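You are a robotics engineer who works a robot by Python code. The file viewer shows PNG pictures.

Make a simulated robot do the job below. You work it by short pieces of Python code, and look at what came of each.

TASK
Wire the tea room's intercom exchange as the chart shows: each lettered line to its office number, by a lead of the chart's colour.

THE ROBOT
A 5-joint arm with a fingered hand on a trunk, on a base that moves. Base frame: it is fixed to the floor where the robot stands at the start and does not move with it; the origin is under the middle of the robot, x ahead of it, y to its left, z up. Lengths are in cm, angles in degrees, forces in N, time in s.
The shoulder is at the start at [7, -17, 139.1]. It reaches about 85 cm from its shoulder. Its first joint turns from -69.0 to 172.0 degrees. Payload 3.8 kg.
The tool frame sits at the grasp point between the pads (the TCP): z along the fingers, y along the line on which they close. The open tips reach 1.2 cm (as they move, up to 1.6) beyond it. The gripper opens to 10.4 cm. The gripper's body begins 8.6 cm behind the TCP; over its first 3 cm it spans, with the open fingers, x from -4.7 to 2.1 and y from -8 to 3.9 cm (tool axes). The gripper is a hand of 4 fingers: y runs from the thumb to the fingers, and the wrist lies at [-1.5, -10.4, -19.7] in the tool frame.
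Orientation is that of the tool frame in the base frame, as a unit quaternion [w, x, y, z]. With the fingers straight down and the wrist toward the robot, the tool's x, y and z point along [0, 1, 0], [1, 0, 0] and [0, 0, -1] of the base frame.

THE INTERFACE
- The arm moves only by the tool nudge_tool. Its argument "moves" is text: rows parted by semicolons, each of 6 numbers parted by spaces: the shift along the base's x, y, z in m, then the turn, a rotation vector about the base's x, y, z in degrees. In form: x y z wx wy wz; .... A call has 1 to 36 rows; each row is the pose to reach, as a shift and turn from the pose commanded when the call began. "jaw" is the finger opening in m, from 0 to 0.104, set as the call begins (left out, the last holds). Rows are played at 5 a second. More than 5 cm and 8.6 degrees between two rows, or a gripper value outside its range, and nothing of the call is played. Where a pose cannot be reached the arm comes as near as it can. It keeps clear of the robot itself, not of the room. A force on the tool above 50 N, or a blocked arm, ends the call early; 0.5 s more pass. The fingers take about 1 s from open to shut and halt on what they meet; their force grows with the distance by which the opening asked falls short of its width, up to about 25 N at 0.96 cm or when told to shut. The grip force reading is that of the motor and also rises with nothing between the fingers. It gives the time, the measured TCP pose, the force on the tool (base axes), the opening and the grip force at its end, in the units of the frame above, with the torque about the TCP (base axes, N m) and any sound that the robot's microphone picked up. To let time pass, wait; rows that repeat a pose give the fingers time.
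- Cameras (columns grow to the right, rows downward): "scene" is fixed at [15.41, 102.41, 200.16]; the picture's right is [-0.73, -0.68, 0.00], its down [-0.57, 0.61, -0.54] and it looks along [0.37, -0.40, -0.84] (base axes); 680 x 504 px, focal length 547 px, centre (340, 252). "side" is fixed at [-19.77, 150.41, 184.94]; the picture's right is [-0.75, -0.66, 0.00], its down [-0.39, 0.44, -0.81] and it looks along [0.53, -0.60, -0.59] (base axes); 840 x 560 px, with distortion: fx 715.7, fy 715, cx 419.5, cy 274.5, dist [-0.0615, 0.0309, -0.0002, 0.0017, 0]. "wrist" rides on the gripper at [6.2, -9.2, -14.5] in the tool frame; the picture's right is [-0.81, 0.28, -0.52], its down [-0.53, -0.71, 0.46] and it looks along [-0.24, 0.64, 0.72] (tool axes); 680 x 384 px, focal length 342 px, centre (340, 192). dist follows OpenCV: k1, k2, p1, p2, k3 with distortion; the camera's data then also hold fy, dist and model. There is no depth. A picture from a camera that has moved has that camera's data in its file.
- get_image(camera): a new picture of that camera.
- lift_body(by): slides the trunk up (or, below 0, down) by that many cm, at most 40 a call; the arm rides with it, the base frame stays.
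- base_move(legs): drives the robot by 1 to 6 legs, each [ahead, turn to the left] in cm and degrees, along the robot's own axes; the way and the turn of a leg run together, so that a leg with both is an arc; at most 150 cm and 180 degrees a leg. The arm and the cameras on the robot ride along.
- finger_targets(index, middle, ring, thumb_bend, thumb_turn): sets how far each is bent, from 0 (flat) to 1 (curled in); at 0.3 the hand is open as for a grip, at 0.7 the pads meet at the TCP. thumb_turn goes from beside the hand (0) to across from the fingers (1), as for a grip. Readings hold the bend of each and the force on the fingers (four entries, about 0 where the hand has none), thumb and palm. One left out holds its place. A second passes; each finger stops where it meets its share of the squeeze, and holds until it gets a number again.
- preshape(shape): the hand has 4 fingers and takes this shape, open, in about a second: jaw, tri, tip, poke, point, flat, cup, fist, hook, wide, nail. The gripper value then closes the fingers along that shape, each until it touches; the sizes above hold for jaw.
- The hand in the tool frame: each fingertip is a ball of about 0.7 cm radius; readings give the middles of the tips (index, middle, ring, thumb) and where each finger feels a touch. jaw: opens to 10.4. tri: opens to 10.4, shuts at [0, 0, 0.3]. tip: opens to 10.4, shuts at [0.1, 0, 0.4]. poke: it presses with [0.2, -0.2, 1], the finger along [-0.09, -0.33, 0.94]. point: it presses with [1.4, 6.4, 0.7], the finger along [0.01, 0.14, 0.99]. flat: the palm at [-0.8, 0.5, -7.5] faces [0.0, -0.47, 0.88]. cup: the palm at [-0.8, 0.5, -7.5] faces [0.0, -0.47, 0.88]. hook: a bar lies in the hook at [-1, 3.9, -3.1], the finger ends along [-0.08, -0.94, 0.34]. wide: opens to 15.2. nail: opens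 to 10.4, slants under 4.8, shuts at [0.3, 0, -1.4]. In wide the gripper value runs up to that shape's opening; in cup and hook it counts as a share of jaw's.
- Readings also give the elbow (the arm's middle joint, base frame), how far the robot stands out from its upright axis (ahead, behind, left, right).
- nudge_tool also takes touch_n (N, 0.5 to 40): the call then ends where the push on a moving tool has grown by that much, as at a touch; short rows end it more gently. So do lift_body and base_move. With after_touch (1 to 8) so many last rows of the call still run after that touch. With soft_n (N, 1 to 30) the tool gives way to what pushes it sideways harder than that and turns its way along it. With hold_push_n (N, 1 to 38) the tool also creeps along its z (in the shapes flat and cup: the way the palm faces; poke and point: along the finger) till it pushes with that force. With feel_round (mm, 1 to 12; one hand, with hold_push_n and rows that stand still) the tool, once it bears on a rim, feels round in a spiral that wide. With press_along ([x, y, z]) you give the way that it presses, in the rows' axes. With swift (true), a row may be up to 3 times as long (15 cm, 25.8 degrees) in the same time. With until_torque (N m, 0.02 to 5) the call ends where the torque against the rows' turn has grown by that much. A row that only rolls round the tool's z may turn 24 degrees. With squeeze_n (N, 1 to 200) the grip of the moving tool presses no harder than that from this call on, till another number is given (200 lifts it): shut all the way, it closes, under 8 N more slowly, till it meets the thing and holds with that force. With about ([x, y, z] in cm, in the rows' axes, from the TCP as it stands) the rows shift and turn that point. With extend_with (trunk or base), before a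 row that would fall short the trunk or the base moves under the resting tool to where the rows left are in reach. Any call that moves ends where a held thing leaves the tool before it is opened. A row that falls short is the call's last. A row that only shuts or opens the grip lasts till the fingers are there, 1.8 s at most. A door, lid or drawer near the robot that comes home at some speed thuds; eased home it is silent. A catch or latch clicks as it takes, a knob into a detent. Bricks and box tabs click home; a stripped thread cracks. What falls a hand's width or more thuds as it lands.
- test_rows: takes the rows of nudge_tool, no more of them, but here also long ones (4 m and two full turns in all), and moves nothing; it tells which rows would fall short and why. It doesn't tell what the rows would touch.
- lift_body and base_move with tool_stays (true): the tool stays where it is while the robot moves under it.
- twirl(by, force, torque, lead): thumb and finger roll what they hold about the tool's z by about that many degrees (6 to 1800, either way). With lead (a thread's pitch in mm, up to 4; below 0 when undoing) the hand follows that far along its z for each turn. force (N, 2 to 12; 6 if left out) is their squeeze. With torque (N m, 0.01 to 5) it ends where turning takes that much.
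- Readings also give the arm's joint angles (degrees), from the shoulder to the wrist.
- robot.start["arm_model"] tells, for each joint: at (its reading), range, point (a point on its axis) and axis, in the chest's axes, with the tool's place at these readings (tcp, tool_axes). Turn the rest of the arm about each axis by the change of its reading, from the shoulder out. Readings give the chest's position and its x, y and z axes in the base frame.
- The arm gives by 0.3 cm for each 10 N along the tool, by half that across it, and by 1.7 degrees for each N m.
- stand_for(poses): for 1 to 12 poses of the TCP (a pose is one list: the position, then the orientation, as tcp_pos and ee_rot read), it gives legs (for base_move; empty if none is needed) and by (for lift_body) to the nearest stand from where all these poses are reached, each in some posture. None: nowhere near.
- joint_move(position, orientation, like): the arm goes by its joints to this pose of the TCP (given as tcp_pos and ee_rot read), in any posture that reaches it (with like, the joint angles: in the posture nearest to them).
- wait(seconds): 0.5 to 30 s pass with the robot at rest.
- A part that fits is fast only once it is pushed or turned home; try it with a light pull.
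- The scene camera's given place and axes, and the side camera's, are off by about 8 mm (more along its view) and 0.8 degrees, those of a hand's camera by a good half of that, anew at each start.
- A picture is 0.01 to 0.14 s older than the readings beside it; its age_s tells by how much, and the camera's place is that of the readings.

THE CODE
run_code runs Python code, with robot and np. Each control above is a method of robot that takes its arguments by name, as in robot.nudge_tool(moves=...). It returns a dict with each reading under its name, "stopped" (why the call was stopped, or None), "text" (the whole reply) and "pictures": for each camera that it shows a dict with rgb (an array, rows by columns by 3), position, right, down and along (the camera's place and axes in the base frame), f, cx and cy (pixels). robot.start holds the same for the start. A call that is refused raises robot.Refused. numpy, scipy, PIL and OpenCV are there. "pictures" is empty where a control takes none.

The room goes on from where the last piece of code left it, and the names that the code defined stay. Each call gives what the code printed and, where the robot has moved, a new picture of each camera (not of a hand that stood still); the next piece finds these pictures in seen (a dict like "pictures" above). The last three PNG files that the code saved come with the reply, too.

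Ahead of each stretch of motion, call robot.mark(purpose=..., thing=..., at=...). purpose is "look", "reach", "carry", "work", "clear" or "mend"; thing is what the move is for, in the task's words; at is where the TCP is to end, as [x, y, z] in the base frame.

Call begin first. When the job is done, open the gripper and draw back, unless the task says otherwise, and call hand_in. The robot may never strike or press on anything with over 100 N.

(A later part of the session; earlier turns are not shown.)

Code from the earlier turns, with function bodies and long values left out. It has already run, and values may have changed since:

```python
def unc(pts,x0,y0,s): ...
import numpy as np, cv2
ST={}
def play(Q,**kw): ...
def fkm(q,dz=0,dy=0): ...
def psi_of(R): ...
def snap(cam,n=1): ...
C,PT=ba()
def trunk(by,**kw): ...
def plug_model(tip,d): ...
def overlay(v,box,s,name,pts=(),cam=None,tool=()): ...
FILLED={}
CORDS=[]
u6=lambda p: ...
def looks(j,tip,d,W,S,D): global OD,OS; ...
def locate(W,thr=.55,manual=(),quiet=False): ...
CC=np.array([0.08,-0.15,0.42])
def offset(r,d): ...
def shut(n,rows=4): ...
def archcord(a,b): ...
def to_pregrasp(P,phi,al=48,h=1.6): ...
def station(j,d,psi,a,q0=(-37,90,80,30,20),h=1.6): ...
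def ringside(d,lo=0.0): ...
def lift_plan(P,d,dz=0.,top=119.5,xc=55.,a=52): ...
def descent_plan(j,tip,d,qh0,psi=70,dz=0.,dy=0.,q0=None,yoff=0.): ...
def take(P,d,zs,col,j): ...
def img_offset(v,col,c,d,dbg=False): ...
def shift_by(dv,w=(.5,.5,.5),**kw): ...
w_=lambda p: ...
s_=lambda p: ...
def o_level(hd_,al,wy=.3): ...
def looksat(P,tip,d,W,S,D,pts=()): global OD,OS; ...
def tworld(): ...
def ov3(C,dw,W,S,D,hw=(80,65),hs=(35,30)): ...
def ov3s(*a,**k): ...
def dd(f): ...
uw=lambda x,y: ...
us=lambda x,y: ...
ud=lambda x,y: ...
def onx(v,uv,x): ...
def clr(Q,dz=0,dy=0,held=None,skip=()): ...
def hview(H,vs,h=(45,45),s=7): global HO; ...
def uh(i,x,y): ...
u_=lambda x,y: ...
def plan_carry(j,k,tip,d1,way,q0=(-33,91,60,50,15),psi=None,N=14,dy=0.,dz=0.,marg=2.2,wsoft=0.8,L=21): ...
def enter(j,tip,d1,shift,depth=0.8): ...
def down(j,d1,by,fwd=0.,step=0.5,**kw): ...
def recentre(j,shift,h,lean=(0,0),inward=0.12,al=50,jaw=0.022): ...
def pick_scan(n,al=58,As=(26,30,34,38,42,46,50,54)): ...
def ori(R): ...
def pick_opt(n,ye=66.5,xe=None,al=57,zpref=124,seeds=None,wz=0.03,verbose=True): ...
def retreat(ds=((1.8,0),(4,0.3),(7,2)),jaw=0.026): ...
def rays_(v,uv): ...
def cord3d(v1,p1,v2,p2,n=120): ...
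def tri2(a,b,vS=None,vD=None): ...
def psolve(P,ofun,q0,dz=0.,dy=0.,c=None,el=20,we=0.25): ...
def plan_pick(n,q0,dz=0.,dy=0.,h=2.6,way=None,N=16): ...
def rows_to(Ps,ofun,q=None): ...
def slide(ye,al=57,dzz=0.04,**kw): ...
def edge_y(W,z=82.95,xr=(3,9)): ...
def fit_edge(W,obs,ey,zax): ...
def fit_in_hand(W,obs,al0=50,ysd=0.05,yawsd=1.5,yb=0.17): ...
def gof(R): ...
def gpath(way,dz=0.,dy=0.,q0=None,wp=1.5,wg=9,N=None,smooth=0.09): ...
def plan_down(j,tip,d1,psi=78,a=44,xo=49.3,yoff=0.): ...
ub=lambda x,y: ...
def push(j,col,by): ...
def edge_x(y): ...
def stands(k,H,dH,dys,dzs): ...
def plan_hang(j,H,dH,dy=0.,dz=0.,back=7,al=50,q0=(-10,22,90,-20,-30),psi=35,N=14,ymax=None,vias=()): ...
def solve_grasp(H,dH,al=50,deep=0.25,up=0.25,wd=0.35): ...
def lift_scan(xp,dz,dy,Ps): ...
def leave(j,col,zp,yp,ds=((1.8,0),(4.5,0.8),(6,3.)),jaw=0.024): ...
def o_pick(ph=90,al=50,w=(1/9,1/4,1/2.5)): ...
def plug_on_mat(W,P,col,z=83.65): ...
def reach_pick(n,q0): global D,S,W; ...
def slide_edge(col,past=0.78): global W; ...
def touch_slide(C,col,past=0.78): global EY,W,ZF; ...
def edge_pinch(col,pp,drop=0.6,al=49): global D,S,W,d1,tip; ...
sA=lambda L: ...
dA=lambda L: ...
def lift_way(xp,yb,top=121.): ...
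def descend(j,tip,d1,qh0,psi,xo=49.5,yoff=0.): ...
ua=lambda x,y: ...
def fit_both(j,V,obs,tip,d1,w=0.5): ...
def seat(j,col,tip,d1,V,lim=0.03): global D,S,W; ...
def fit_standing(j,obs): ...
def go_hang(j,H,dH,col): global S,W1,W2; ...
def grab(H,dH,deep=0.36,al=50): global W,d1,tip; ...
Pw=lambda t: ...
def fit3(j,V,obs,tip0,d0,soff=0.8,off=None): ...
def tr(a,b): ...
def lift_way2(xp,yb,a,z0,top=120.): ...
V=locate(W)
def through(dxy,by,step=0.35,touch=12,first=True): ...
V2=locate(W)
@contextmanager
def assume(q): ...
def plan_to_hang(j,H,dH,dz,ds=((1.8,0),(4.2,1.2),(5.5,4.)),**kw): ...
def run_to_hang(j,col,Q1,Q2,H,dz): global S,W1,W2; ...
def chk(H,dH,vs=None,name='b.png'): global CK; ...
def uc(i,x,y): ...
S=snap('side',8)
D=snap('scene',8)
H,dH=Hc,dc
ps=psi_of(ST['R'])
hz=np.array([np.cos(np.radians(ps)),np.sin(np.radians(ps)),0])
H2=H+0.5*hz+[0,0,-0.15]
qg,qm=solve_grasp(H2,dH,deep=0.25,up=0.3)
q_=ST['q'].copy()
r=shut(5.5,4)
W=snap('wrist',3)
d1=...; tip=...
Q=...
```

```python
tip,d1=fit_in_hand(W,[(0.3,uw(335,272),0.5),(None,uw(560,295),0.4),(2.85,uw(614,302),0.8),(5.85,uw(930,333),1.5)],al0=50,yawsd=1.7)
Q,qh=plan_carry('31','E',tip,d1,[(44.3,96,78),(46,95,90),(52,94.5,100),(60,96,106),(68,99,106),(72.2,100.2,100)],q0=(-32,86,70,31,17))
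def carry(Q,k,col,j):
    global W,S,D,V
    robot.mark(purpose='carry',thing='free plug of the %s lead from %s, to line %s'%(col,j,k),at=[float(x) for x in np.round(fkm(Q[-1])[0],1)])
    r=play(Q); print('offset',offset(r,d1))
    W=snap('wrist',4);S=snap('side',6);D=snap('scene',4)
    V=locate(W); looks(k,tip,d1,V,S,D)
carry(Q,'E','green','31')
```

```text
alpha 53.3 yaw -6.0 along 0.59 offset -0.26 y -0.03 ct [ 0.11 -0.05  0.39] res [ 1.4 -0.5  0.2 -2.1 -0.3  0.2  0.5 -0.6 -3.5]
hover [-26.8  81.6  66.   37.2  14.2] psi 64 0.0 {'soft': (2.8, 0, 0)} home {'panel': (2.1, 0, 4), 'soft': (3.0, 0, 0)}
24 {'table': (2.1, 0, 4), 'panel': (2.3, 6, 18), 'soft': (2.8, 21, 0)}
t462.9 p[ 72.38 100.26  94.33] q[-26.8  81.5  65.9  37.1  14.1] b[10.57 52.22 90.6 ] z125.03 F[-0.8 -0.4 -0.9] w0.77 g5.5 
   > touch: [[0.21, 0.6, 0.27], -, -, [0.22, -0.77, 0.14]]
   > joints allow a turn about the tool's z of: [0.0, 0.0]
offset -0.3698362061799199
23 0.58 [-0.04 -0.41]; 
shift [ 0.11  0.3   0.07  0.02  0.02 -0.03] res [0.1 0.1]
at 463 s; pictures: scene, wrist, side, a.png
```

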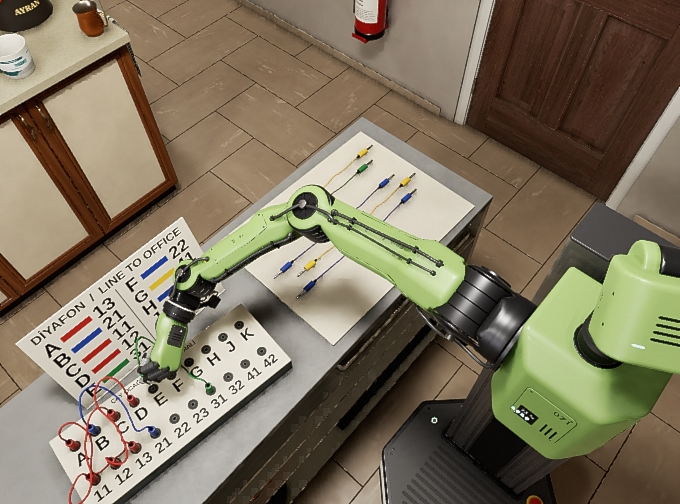

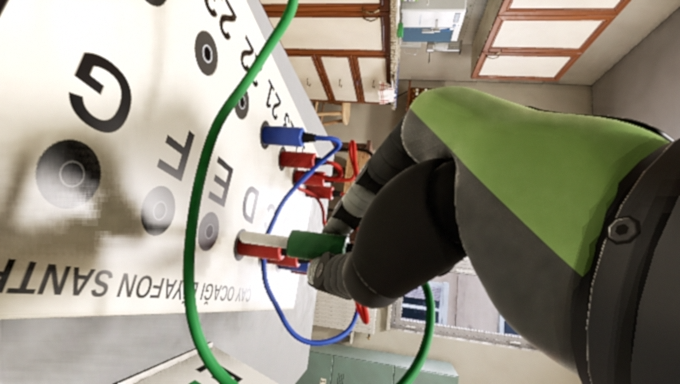

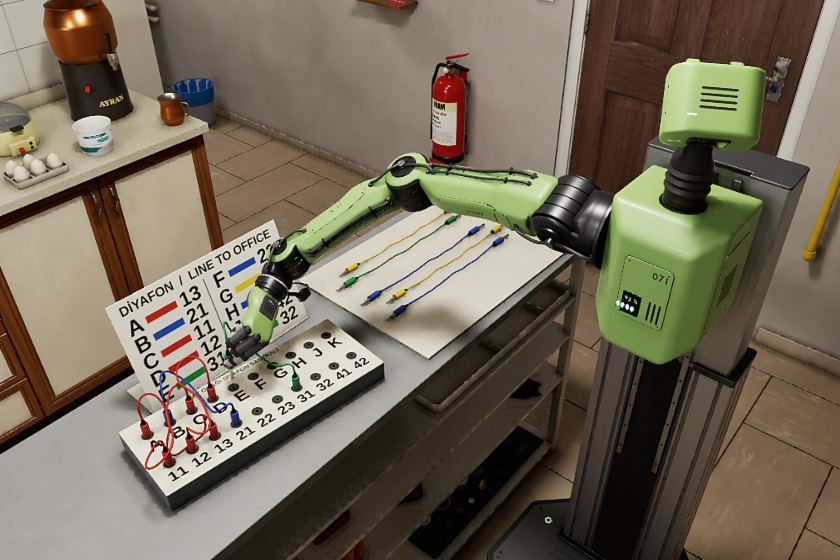

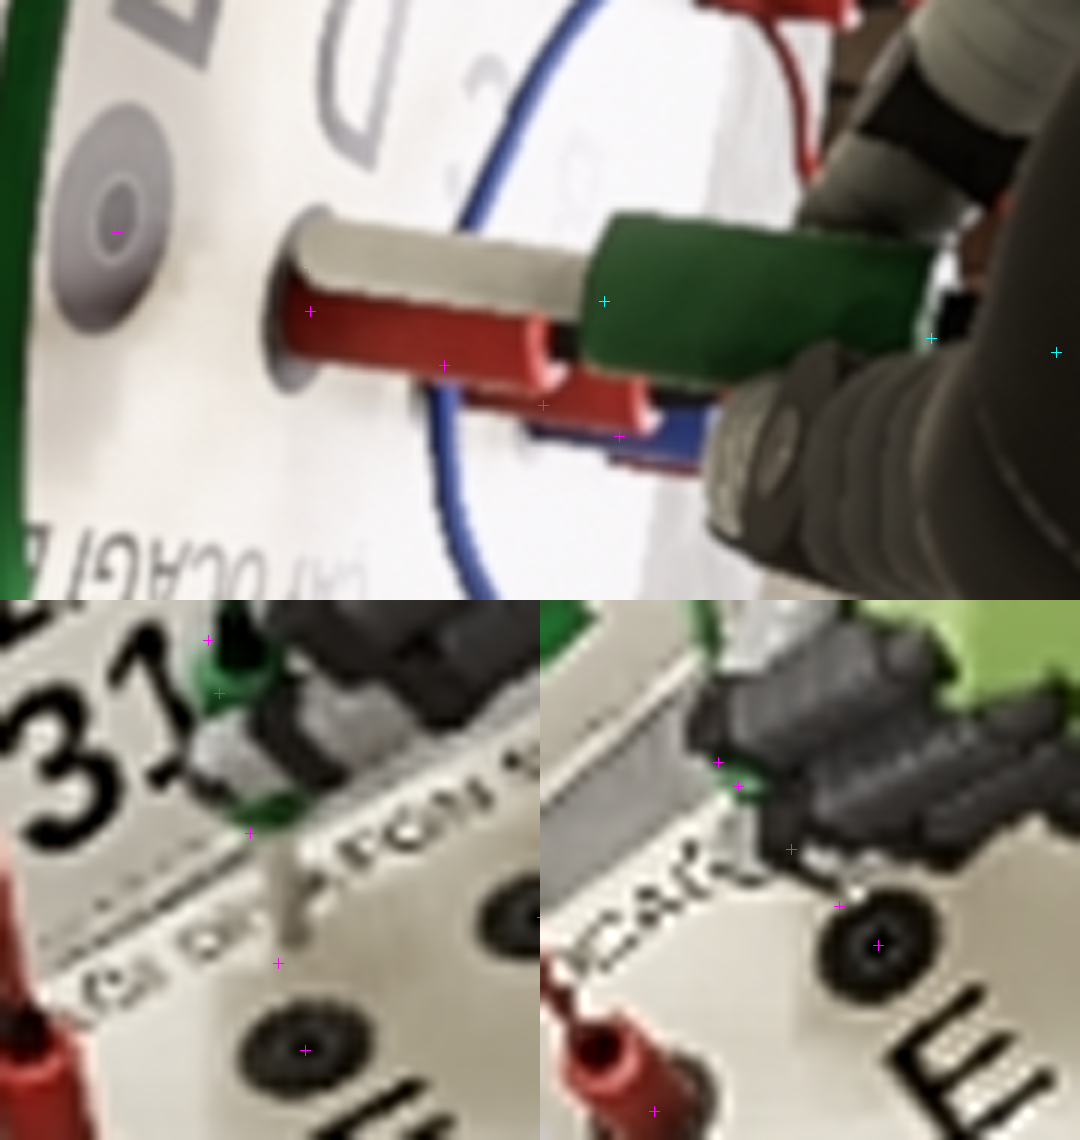

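```python
overlay(W,(30,20,250,260),5,'a.png',pts=[PT[n] for n in ('E','F','G','23','22')]);
```

```text
at 463 s; pictures: a.png
```

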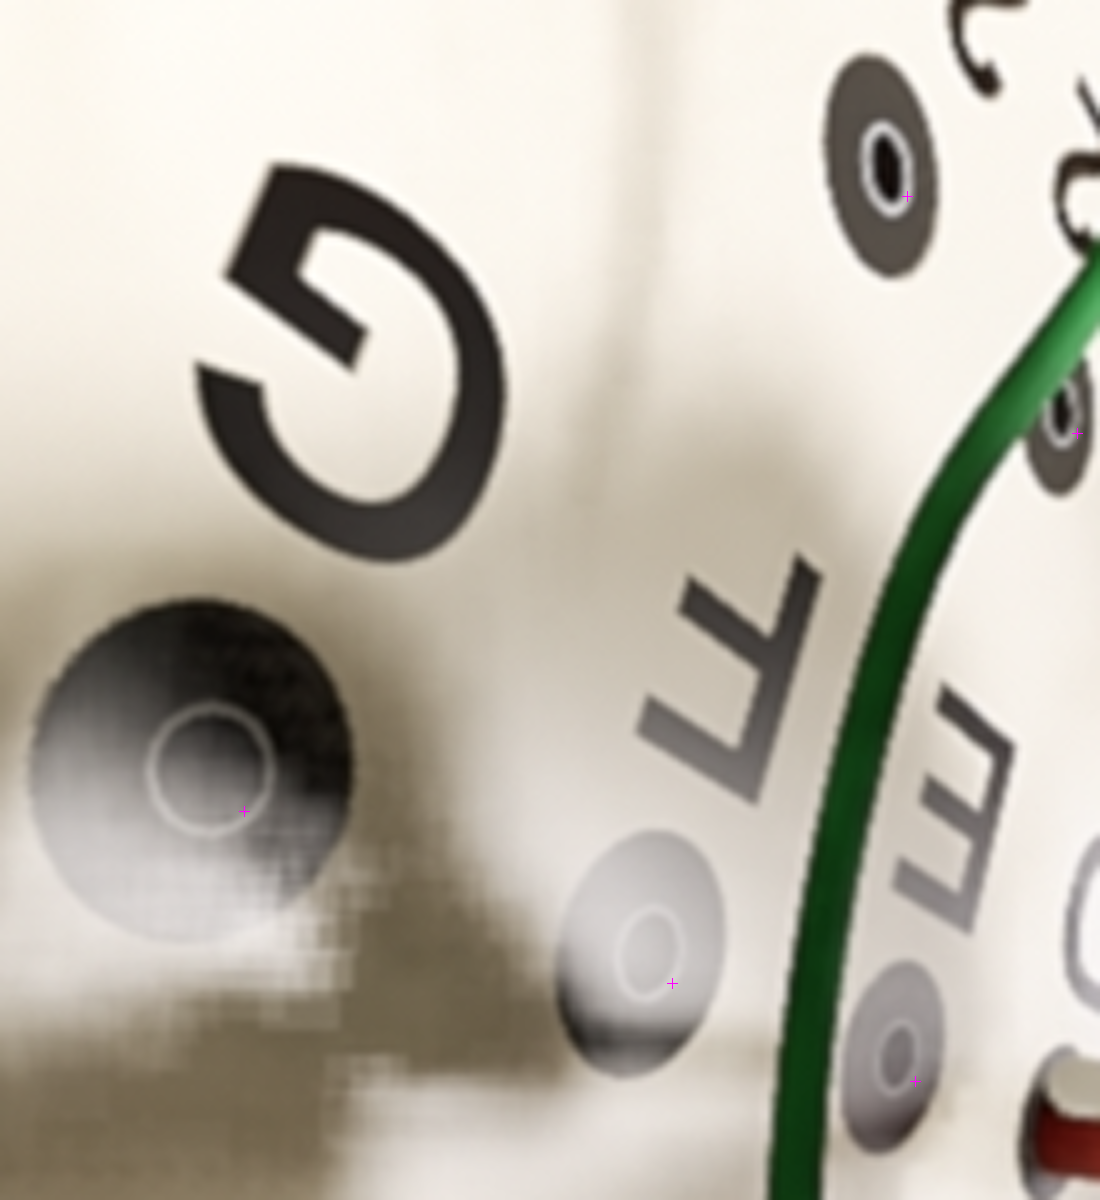

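```python
m=lambda x,y: unc([(x,y)],30,20,5)[0]
V=locate(W,thr=0.99,manual=[('E',m(898,1058)),('F',m(649,953)),('G',m(210,769)),('23',m(886,169)),('22',m(1062,411))])
obs=[(V,0.3,uw(327,251),0.5),(V,None,uw(560,284),0.4),(V,2.85,uw(609,291),0.8),(V,5.85,uw(930,328),1.5),(S,0.3,us(293,935),0.8),(S,None,us(281,860),0.5),(S,5.85,us(237,662),0.5)]
t3,d3=fit3('E',V,obs,tip,d1)
t2,d2=fit_both('E',V,obs,tip,d1)
looks('E',t3,d3,V,S,D)
```

```text
shift [ 0.24  0.14  0.18 -0.03  0.08  0.  ] res [-0.1 -0.1  0.   0.1 -0.   0.1  0.4 -0.2 -0.1  0.1]
alpha 54.8 yaw -5.0 pinch s=4.90 perp 0.42 side off [ 0.05 -0.25] res [ 1.3  0.2 -0.  -2.1 -0.3  0.1  0.9  0.6 -1.   0.2 -0.6  0.8  0.1  2.1 -1.3  0.1 -0.3]
world d [-0.02 -0.01 -1.  ] tip rel jack [ 0.08 -0.4   2.06]
tip [ 4.38 -0.65  2.78] d [ 0.82 -0.1   0.57] alpha 55.1 yaw -5.9 len 4.32 off [ 0.13 -0.06 -0.2 ] res [ 1.2  0.6 -0.4 -1.7 -0.6  0.4  0.4  0.7 -0.9  0.2 -0.7  1.5 -1.   1.   0.   0.2  0. ]
alpha 55.7 yaw -5.4 along 0.63 offset -0.23 y -0.04 ct [ 0.15 -0.03  0.34] res [ 1.5 -0.2 -0.2 -2.2 -0.4 -0.3  1.  -0.7 -3.6]
[-0.02 -0.02 -1.  ] [ 0.09 -0.45  2.08]
[-0.03 -0.03 -1.  ] [ 0.06 -0.26  2.  ]
at 463 s; pictures: a.png
```

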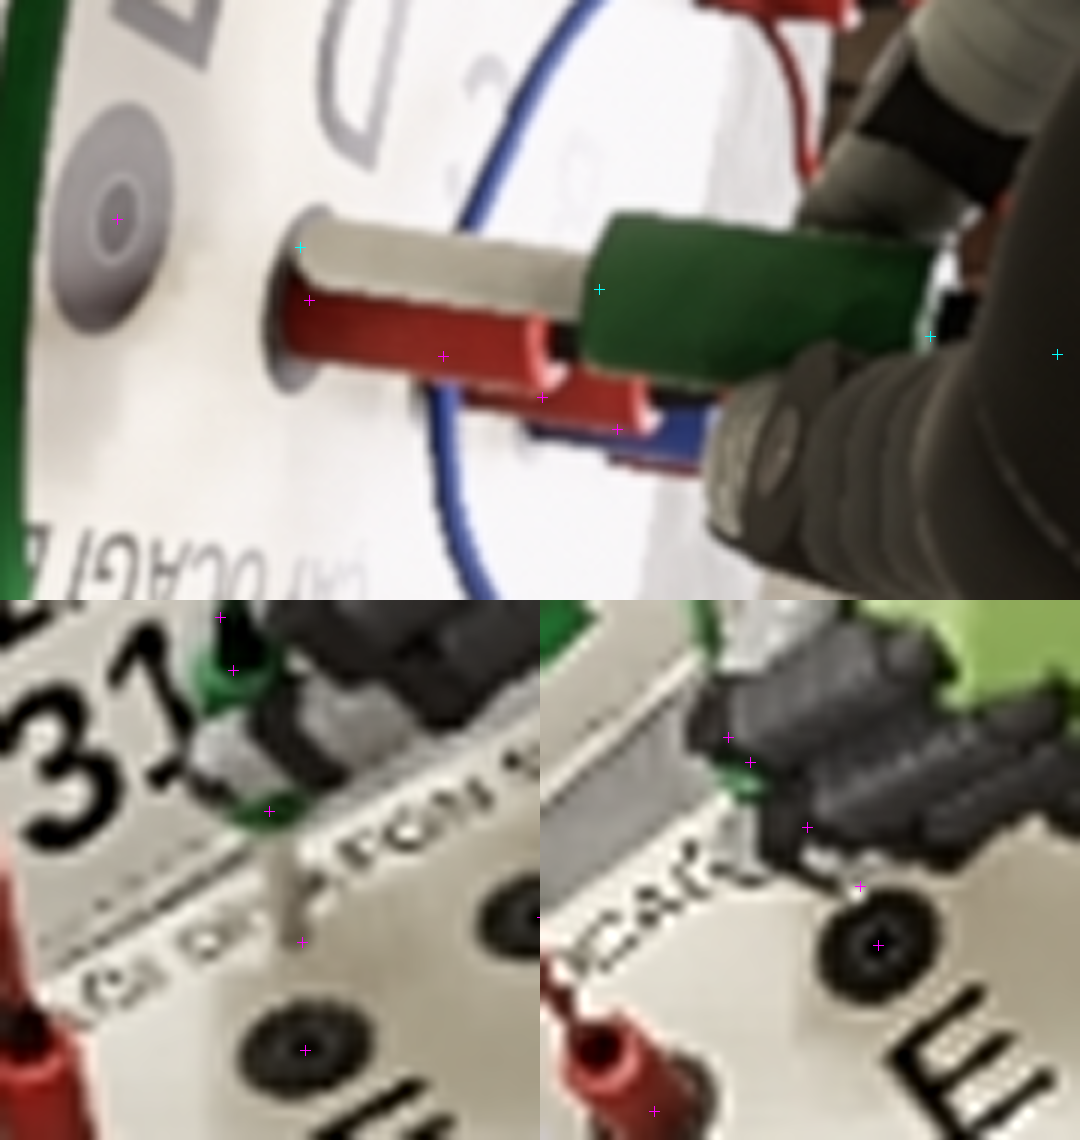

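```python
tip=t2; d1=(d2+d3)/np.linalg.norm(d2+d3)
def start(j,col):
    global W,S,D,V2
    robot.mark(purpose='work',thing='%s plug into jack %s'%(col,j),at=[float(v) for v in PT[j]+[0,0,2.1]])
    depth,r=enter(j,tip,d1,V['shift'],depth=0.75)
    print(clr([ST['q']],-(2.85-depth)))
    W=snap('wrist',4);S=snap('side',6);D=snap('scene',4)
    V2=locate(W); looks(j,tip,d1,V2,S,D)
start('E','green')
```

```text
enter [-25.3  76.6  70.3  26.4  10.6] 0.002 psi 57
t464.9 p[ 72.31 100.52  91.59] q[-25.4  77.1  70.   27.   11.2] b[10.57 52.22 90.6 ] z124.77 F[-0.2  0.  -0.5] w0.78 g5.2 
   > touch: [[0.21, 0.58, 0.28], -, -, [0.18, -0.8, 0.24]]
   > joints allow a turn about the tool's z of: [0.0, 0.0]
tip rel. jack [ 0.17  0.09 -0.63] offset -0.24
{'panel': (2.0, 0, 4), 'soft': (2.9, 0, 0)}
F 0.57 [-0.13 -0.27]; G 0.58 [-0.09 -0.18]; 23 0.63 [-0.02 -0.23]; 
shift [ 0.1   0.06  0.09  0.02 -0.07 -0.09] res [ 0.4  0.6 -0.1 -0.4 -0.1  0. ]
at 465 s; pictures: scene, wrist, side, a.png
```

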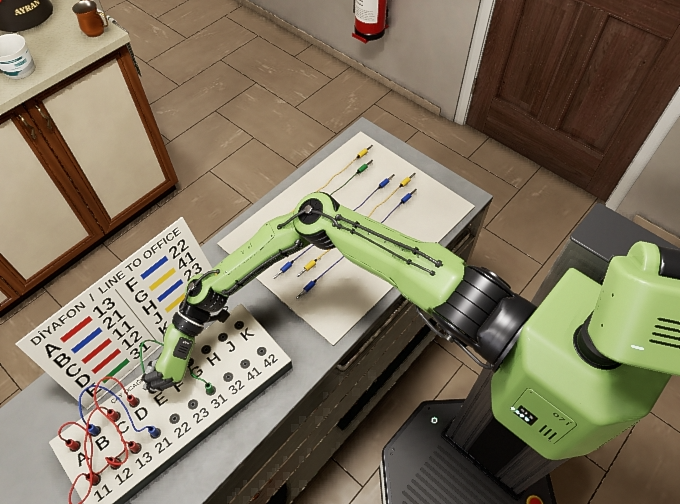

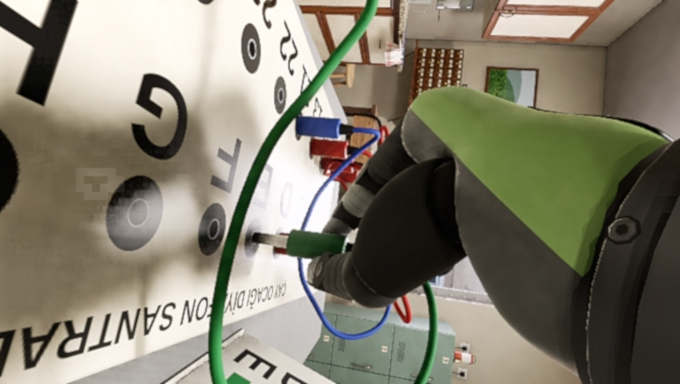

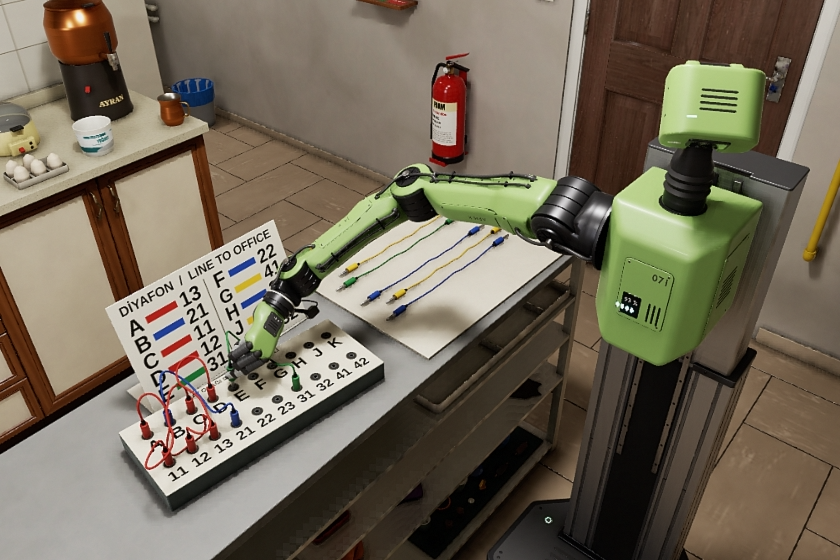

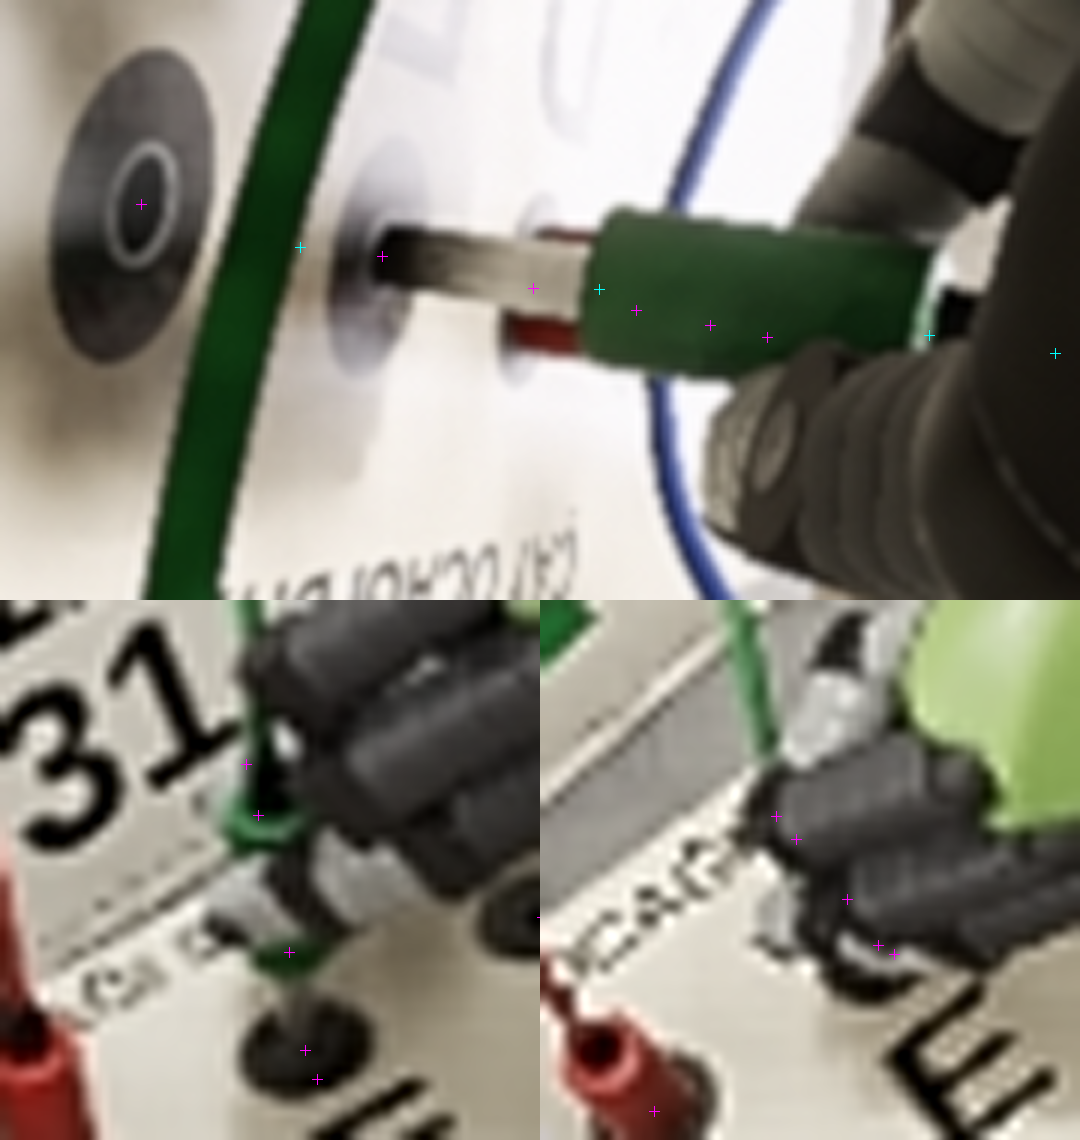

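```python
obs=[(V2,None,uw(410,260),0.4),(V2,None,uw(560,281),0.4),(V2,2.85,uw(604,287),0.8),(S,5.85,us(264,812),0.5)]
T,dw=fit_standing('E',obs)
print(T-PT['E'],dw)
p0,R0=fkm(ST['q']); print(p0-ST['p'])
```

```text
depth 0.71 lean deg [-0.26 -1.94] [ 0.  -0.1 -0.  -0.  -0.1 -0.1  0.1  0. ]
[ 0.    0.   -0.71] [ 0.    0.03 -1.  ]
[0. 0. 0.]
at 465 s; pictures: none, as the robot has not moved
```

```python
p_before=ST['p'].copy()
r=through((0.0,0.05),0.75,touch=7,first=False); print(r['stopped'],offset(r,d1),ST['p']-p_before)
if not r['stopped']:
    r=shut(13,3); print('offset',offset(r,d1))
W=snap('wrist',4);S=snap('side',6);D=snap('scene',4)
V2=locate(W)
looks('E',tip,d1,V2,S,D)
```

```text
t466.0 p[ 72.08 100.58  90.8 ] q[-24.9  75.8  71.5  23.3  10.8] b[10.57 52.22 90.6 ] z124.79 F[1.9 0.4 6.1] w0.62 g5.3 
   > touch: [[0.12, 0.75, 0.23], -, -, [0.04, -0.65, 0.17]]
   > joints allow a turn about the tool's z of: [0.0, 0.0]
None -0.4966242571468332 [-0.23  0.06 -0.79]
t466.7 p[ 72.1  100.59  90.78] q[-24.9  75.8  71.5  23.3  10.8] b[10.57 52.22 90.6 ] z124.79 F[3.1 2.3 5.3] w0.68 g13.2 
   > mean force: [1.82, 1.42, 6.17]
   > touch: [[0.08, 0.58, 0.24], -, -, [0.07, -0.72, 0.22]]
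   > joints allow a turn about the tool's z of: [0.0, 0.0]
offset -0.289060104929112
G 0.67 [-0.14 -0.09]; 22 0.58 [ 0.   -0.26]; 23 0.61 [ 0.02 -0.15]; 
shift [ 0.1  -0.07  0.11 -0.04 -0.01  0.06] res [ 0.1  0.1  0.2  0.3 -0.1 -0.4]
at 467 s; pictures: scene, wrist, side, a.png
```

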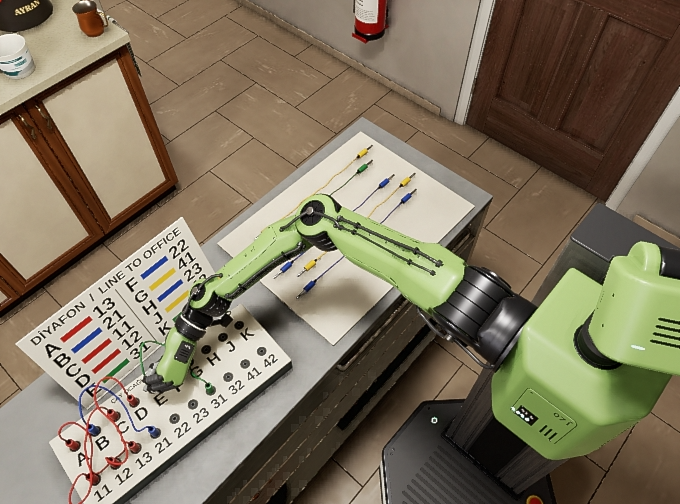

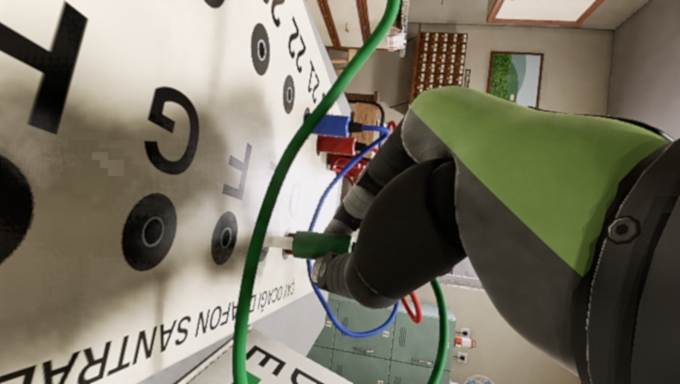

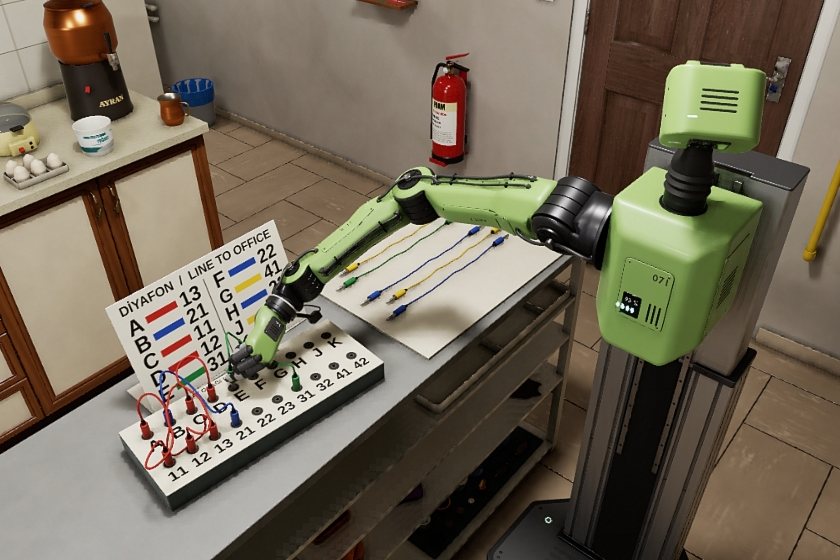

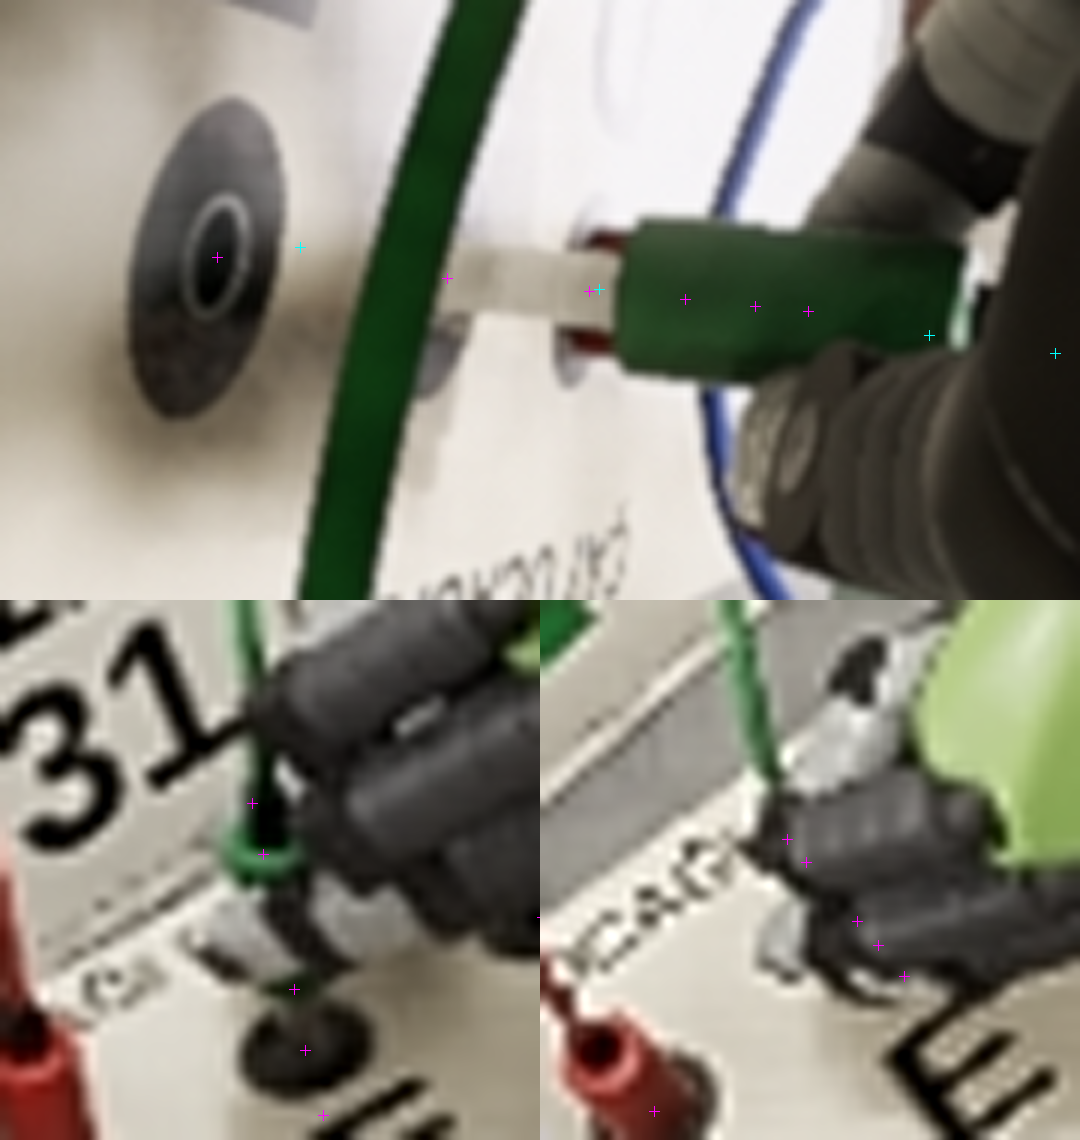

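```python
obs=[(V2,None,uw(480,280),0.5),(V2,None,uw(600,289),0.4),(V2,2.85,uw(636,294),0.8),(S,5.85,us(263,842),0.5)]
T,dw=fit_standing('E',obs)
print(T-PT['E'],dw, psi_of(ST['R']))
```

```text
depth 1.09 lean deg [-2.51  0.39] [-0.5  0.4  0.1 -0.1  0.1  0.1  0.4 -0.1]
[ 0.02 -0.   -1.09] [ 0.04 -0.01 -1.  ] 54.976698570337334
at 467 s; pictures: none, as the robot has not moved
```

```python
p_before=ST['p'].copy()
r=through((0.17,-0.03),0.35,touch=8,first=True); print(r['stopped'],offset(r,d1),ST['p']-p_before)
W=snap('wrist',4);S=snap('side',6);D=snap('scene',4)
V2=locate(W)
looks('E',tip,d1,V2,S,D)
```

```text
t467.5 p[ 72.31 100.49  90.64] q[-24.3  74.5  71.9  21.3   9.9] b[10.57 52.22 90.6 ] z125.03 F[1.8 2.1 5.9] w0.67 g12.9 
   > touch: [[0.07, 0.66, 0.27], -, -, [0.09, -0.68, 0.16]]
   > joints allow a turn about the tool's z of: [0.0, 0.0]
None -0.32544836755066914 [ 0.21 -0.1  -0.14]
G 0.65 [-0.21 -0.09]; 22 0.58 [-0.07 -0.25]; 23 0.60 [-0.06 -0.17]; 
shift [ 0.17 -0.06  0.1  -0.02  0.02  0.07] res [ 0.   0.1  0.1  0.   0.  -0.1]
at 468 s; pictures: scene, wrist, side, a.png
```

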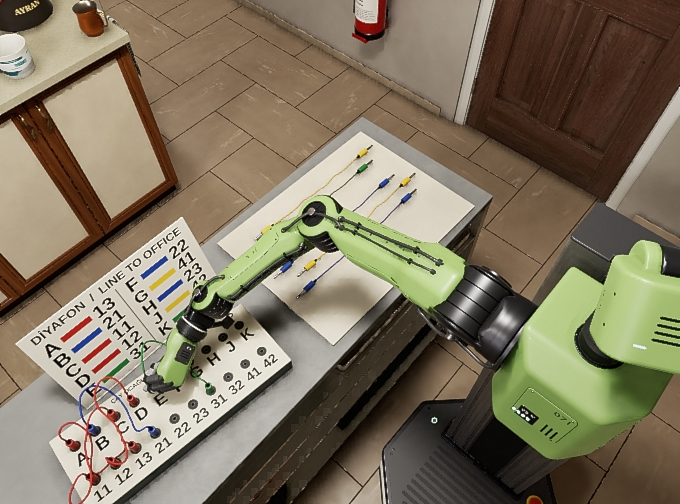

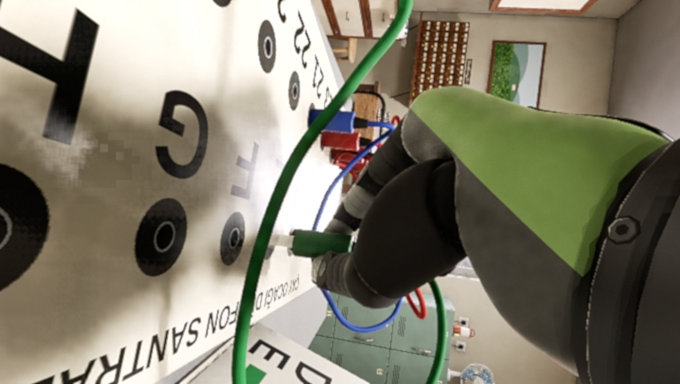

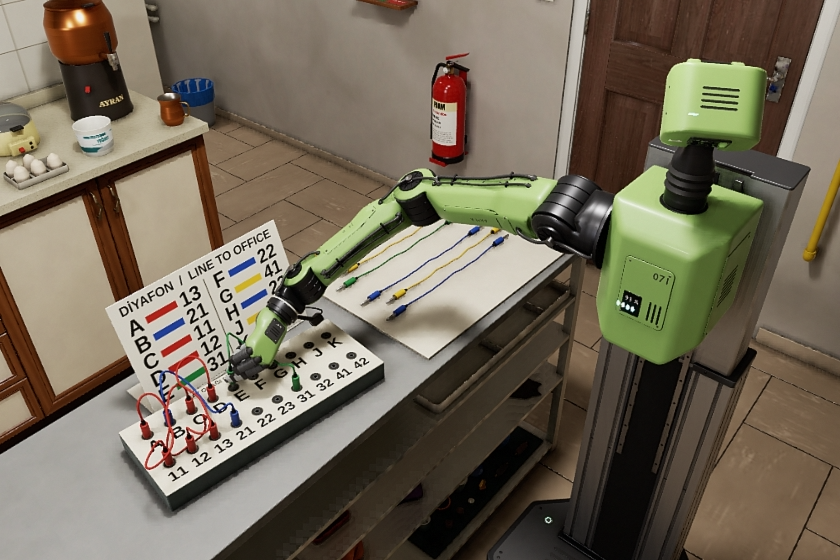

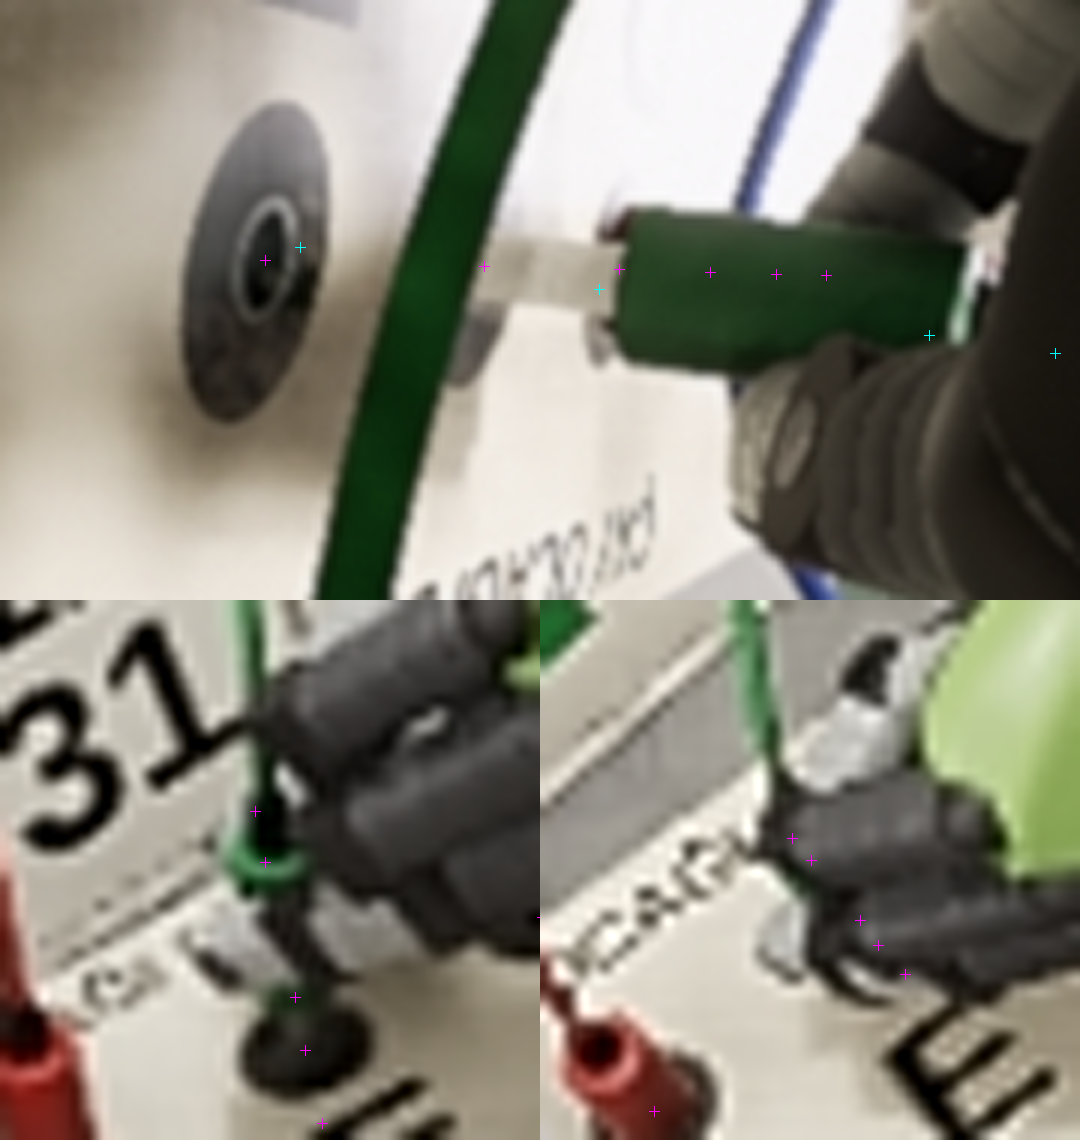

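```python
def push(j,col,by,lim=24,pull=0.55):
    r=trunk(-by,touch_n=lim)
    if 'snap' not in r['text']:
        print('NO SNAP'); return False
    F=max(ST['F'][2],0)
    r=trunk(min(1.6,pull+0.052*F),touch_n=F+5)
    FILLED[j]=col; print('pull %.1f N'%(-ST['F'][2])); return True
ok=push('E','green',2.15,lim=13); print(ok)
W=snap('wrist',2);S=snap('side',4);D=snap('scene',4)
looks('E',tip,d1,W,S,D)
```

```text
t469.6 p[ 72.35 100.7   88.64] q[-24.3  75.   71.9  21.3  10.3] b[10.57 52.23 90.6 ] z122.85 F[ 4.8  4.4 11.3] w0.60 g13.4 
   > touch: [[0.15, 0.61, 0.25], -, -, [-0.07, -0.65, 0.08]]
NO SNAP
False
at 470 s; pictures: scene, wrist, side, a.png
```

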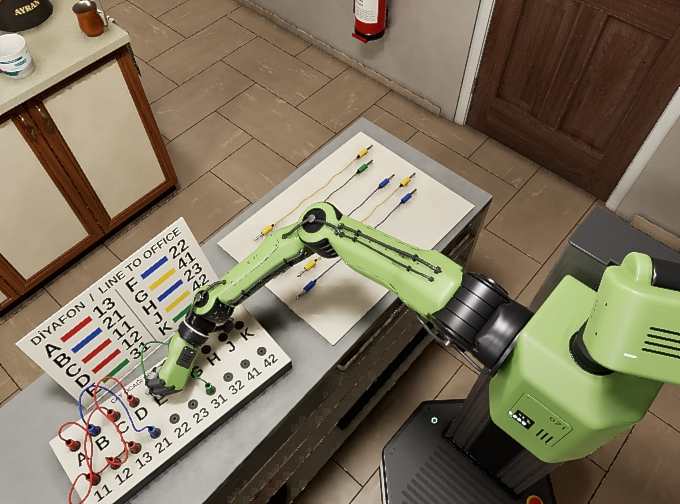

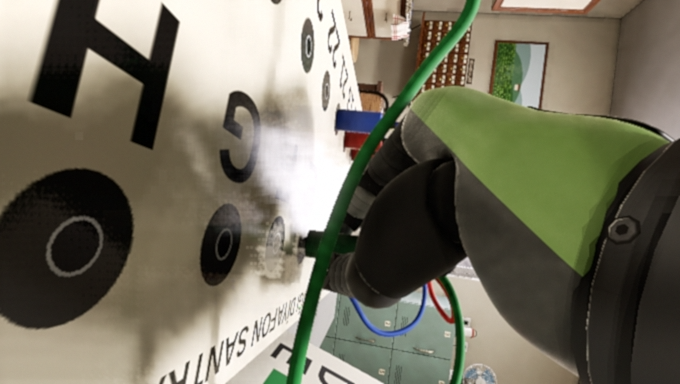

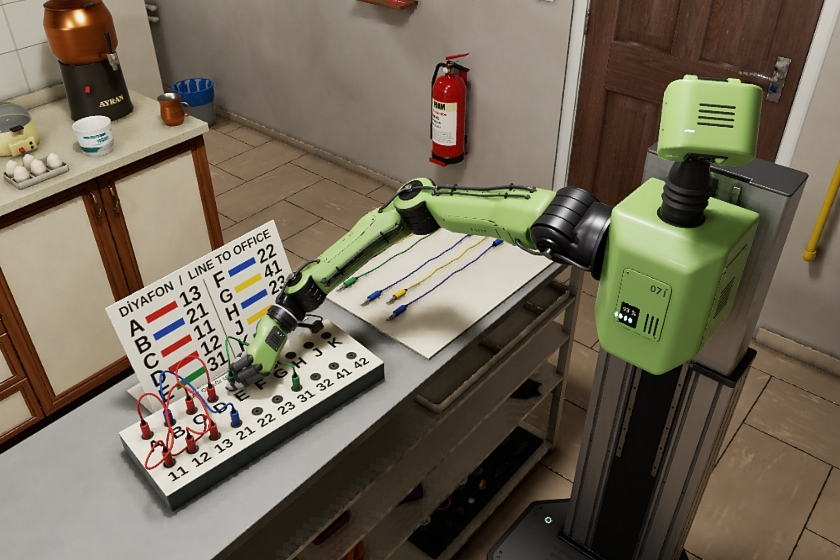

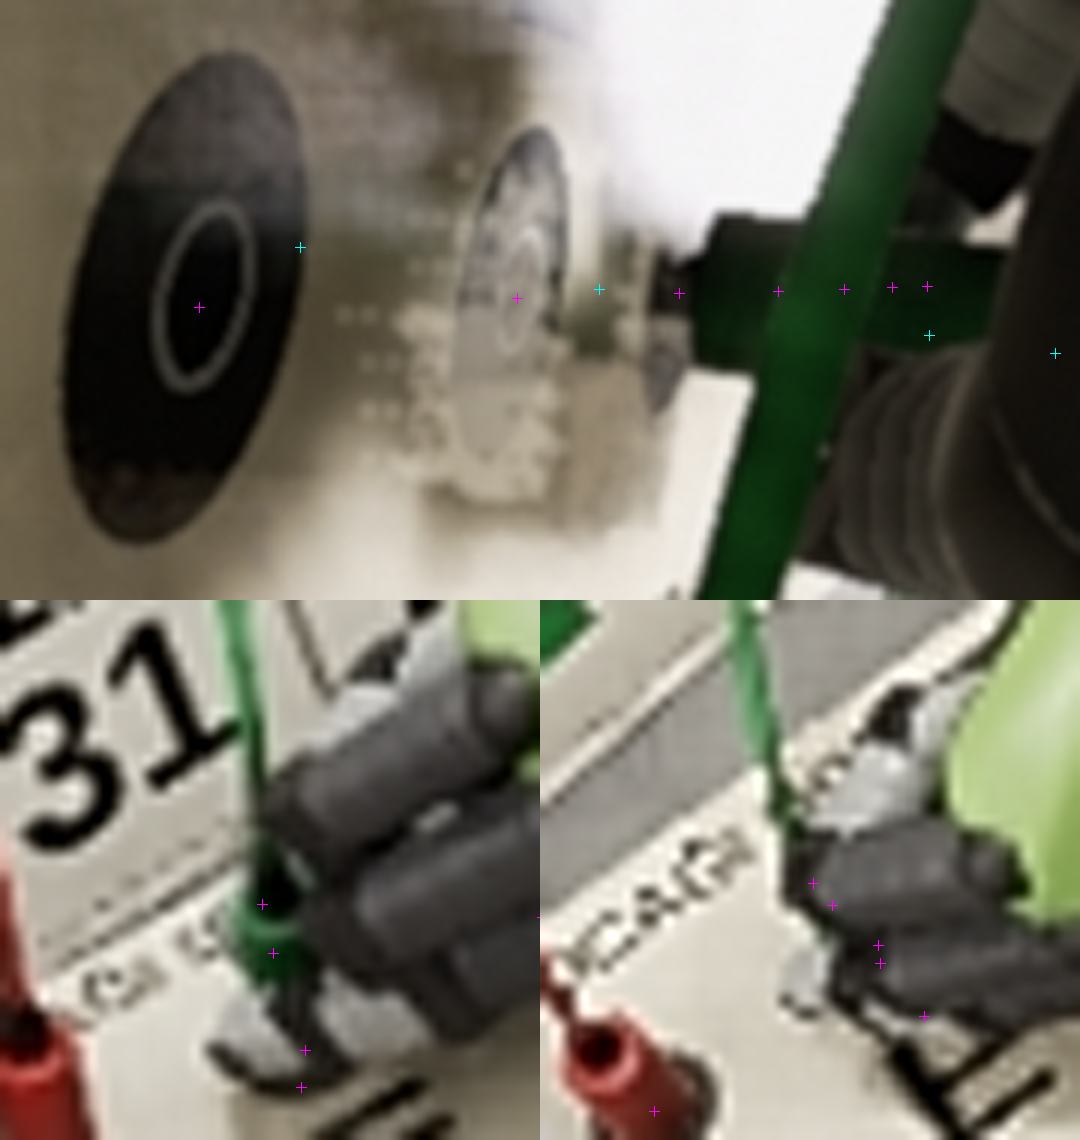

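```python
print([np.round(ST['p']+ST['R']@t-PT['E'],2) for t in ST['tips'][[0,3]]], clr([ST['q']],-0.6))
r=shut(19,2); print(offset(r,d1))
print([np.round(ST['p']+ST['R']@t-PT['E'],2) for t in ST['tips'][[0,3]]])
if 'snap' in r['text']: print('snapped on squeeze')
W=snap('wrist',2);S=snap('side',4);D=snap('scene',4)
looks('E',tip,d1,W,S,D)
```

```text
[array([-0.63,  1.22,  1.27]), array([ 1.05, -0.15,  1.56])] {'panel': (0.6, 0, 4), 'D': (1.5, 0, 0), 'soft': (3.4, 0, 0)}
t470.2 p[ 72.44 100.81  88.64] q[-24.3  75.   71.8  21.3  10.3] b[10.57 52.23 90.6 ] z122.85 F[ 6.5  6.5 11.5] w0.55 g18.9 
   > mean force: [5.32, 5.72, 11.58]
   > touch: [[0.19, 0.65, 0.26], -, -, [0.05, -0.6, -0.01]]
   > joints allow a turn about the tool's z of: [0.0, 0.0]
-0.5838681542068375
[array([-0.51,  1.28,  1.28]), array([ 1.06, -0.03,  1.43])]
at 470 s; pictures: scene, wrist, side, a.png
```

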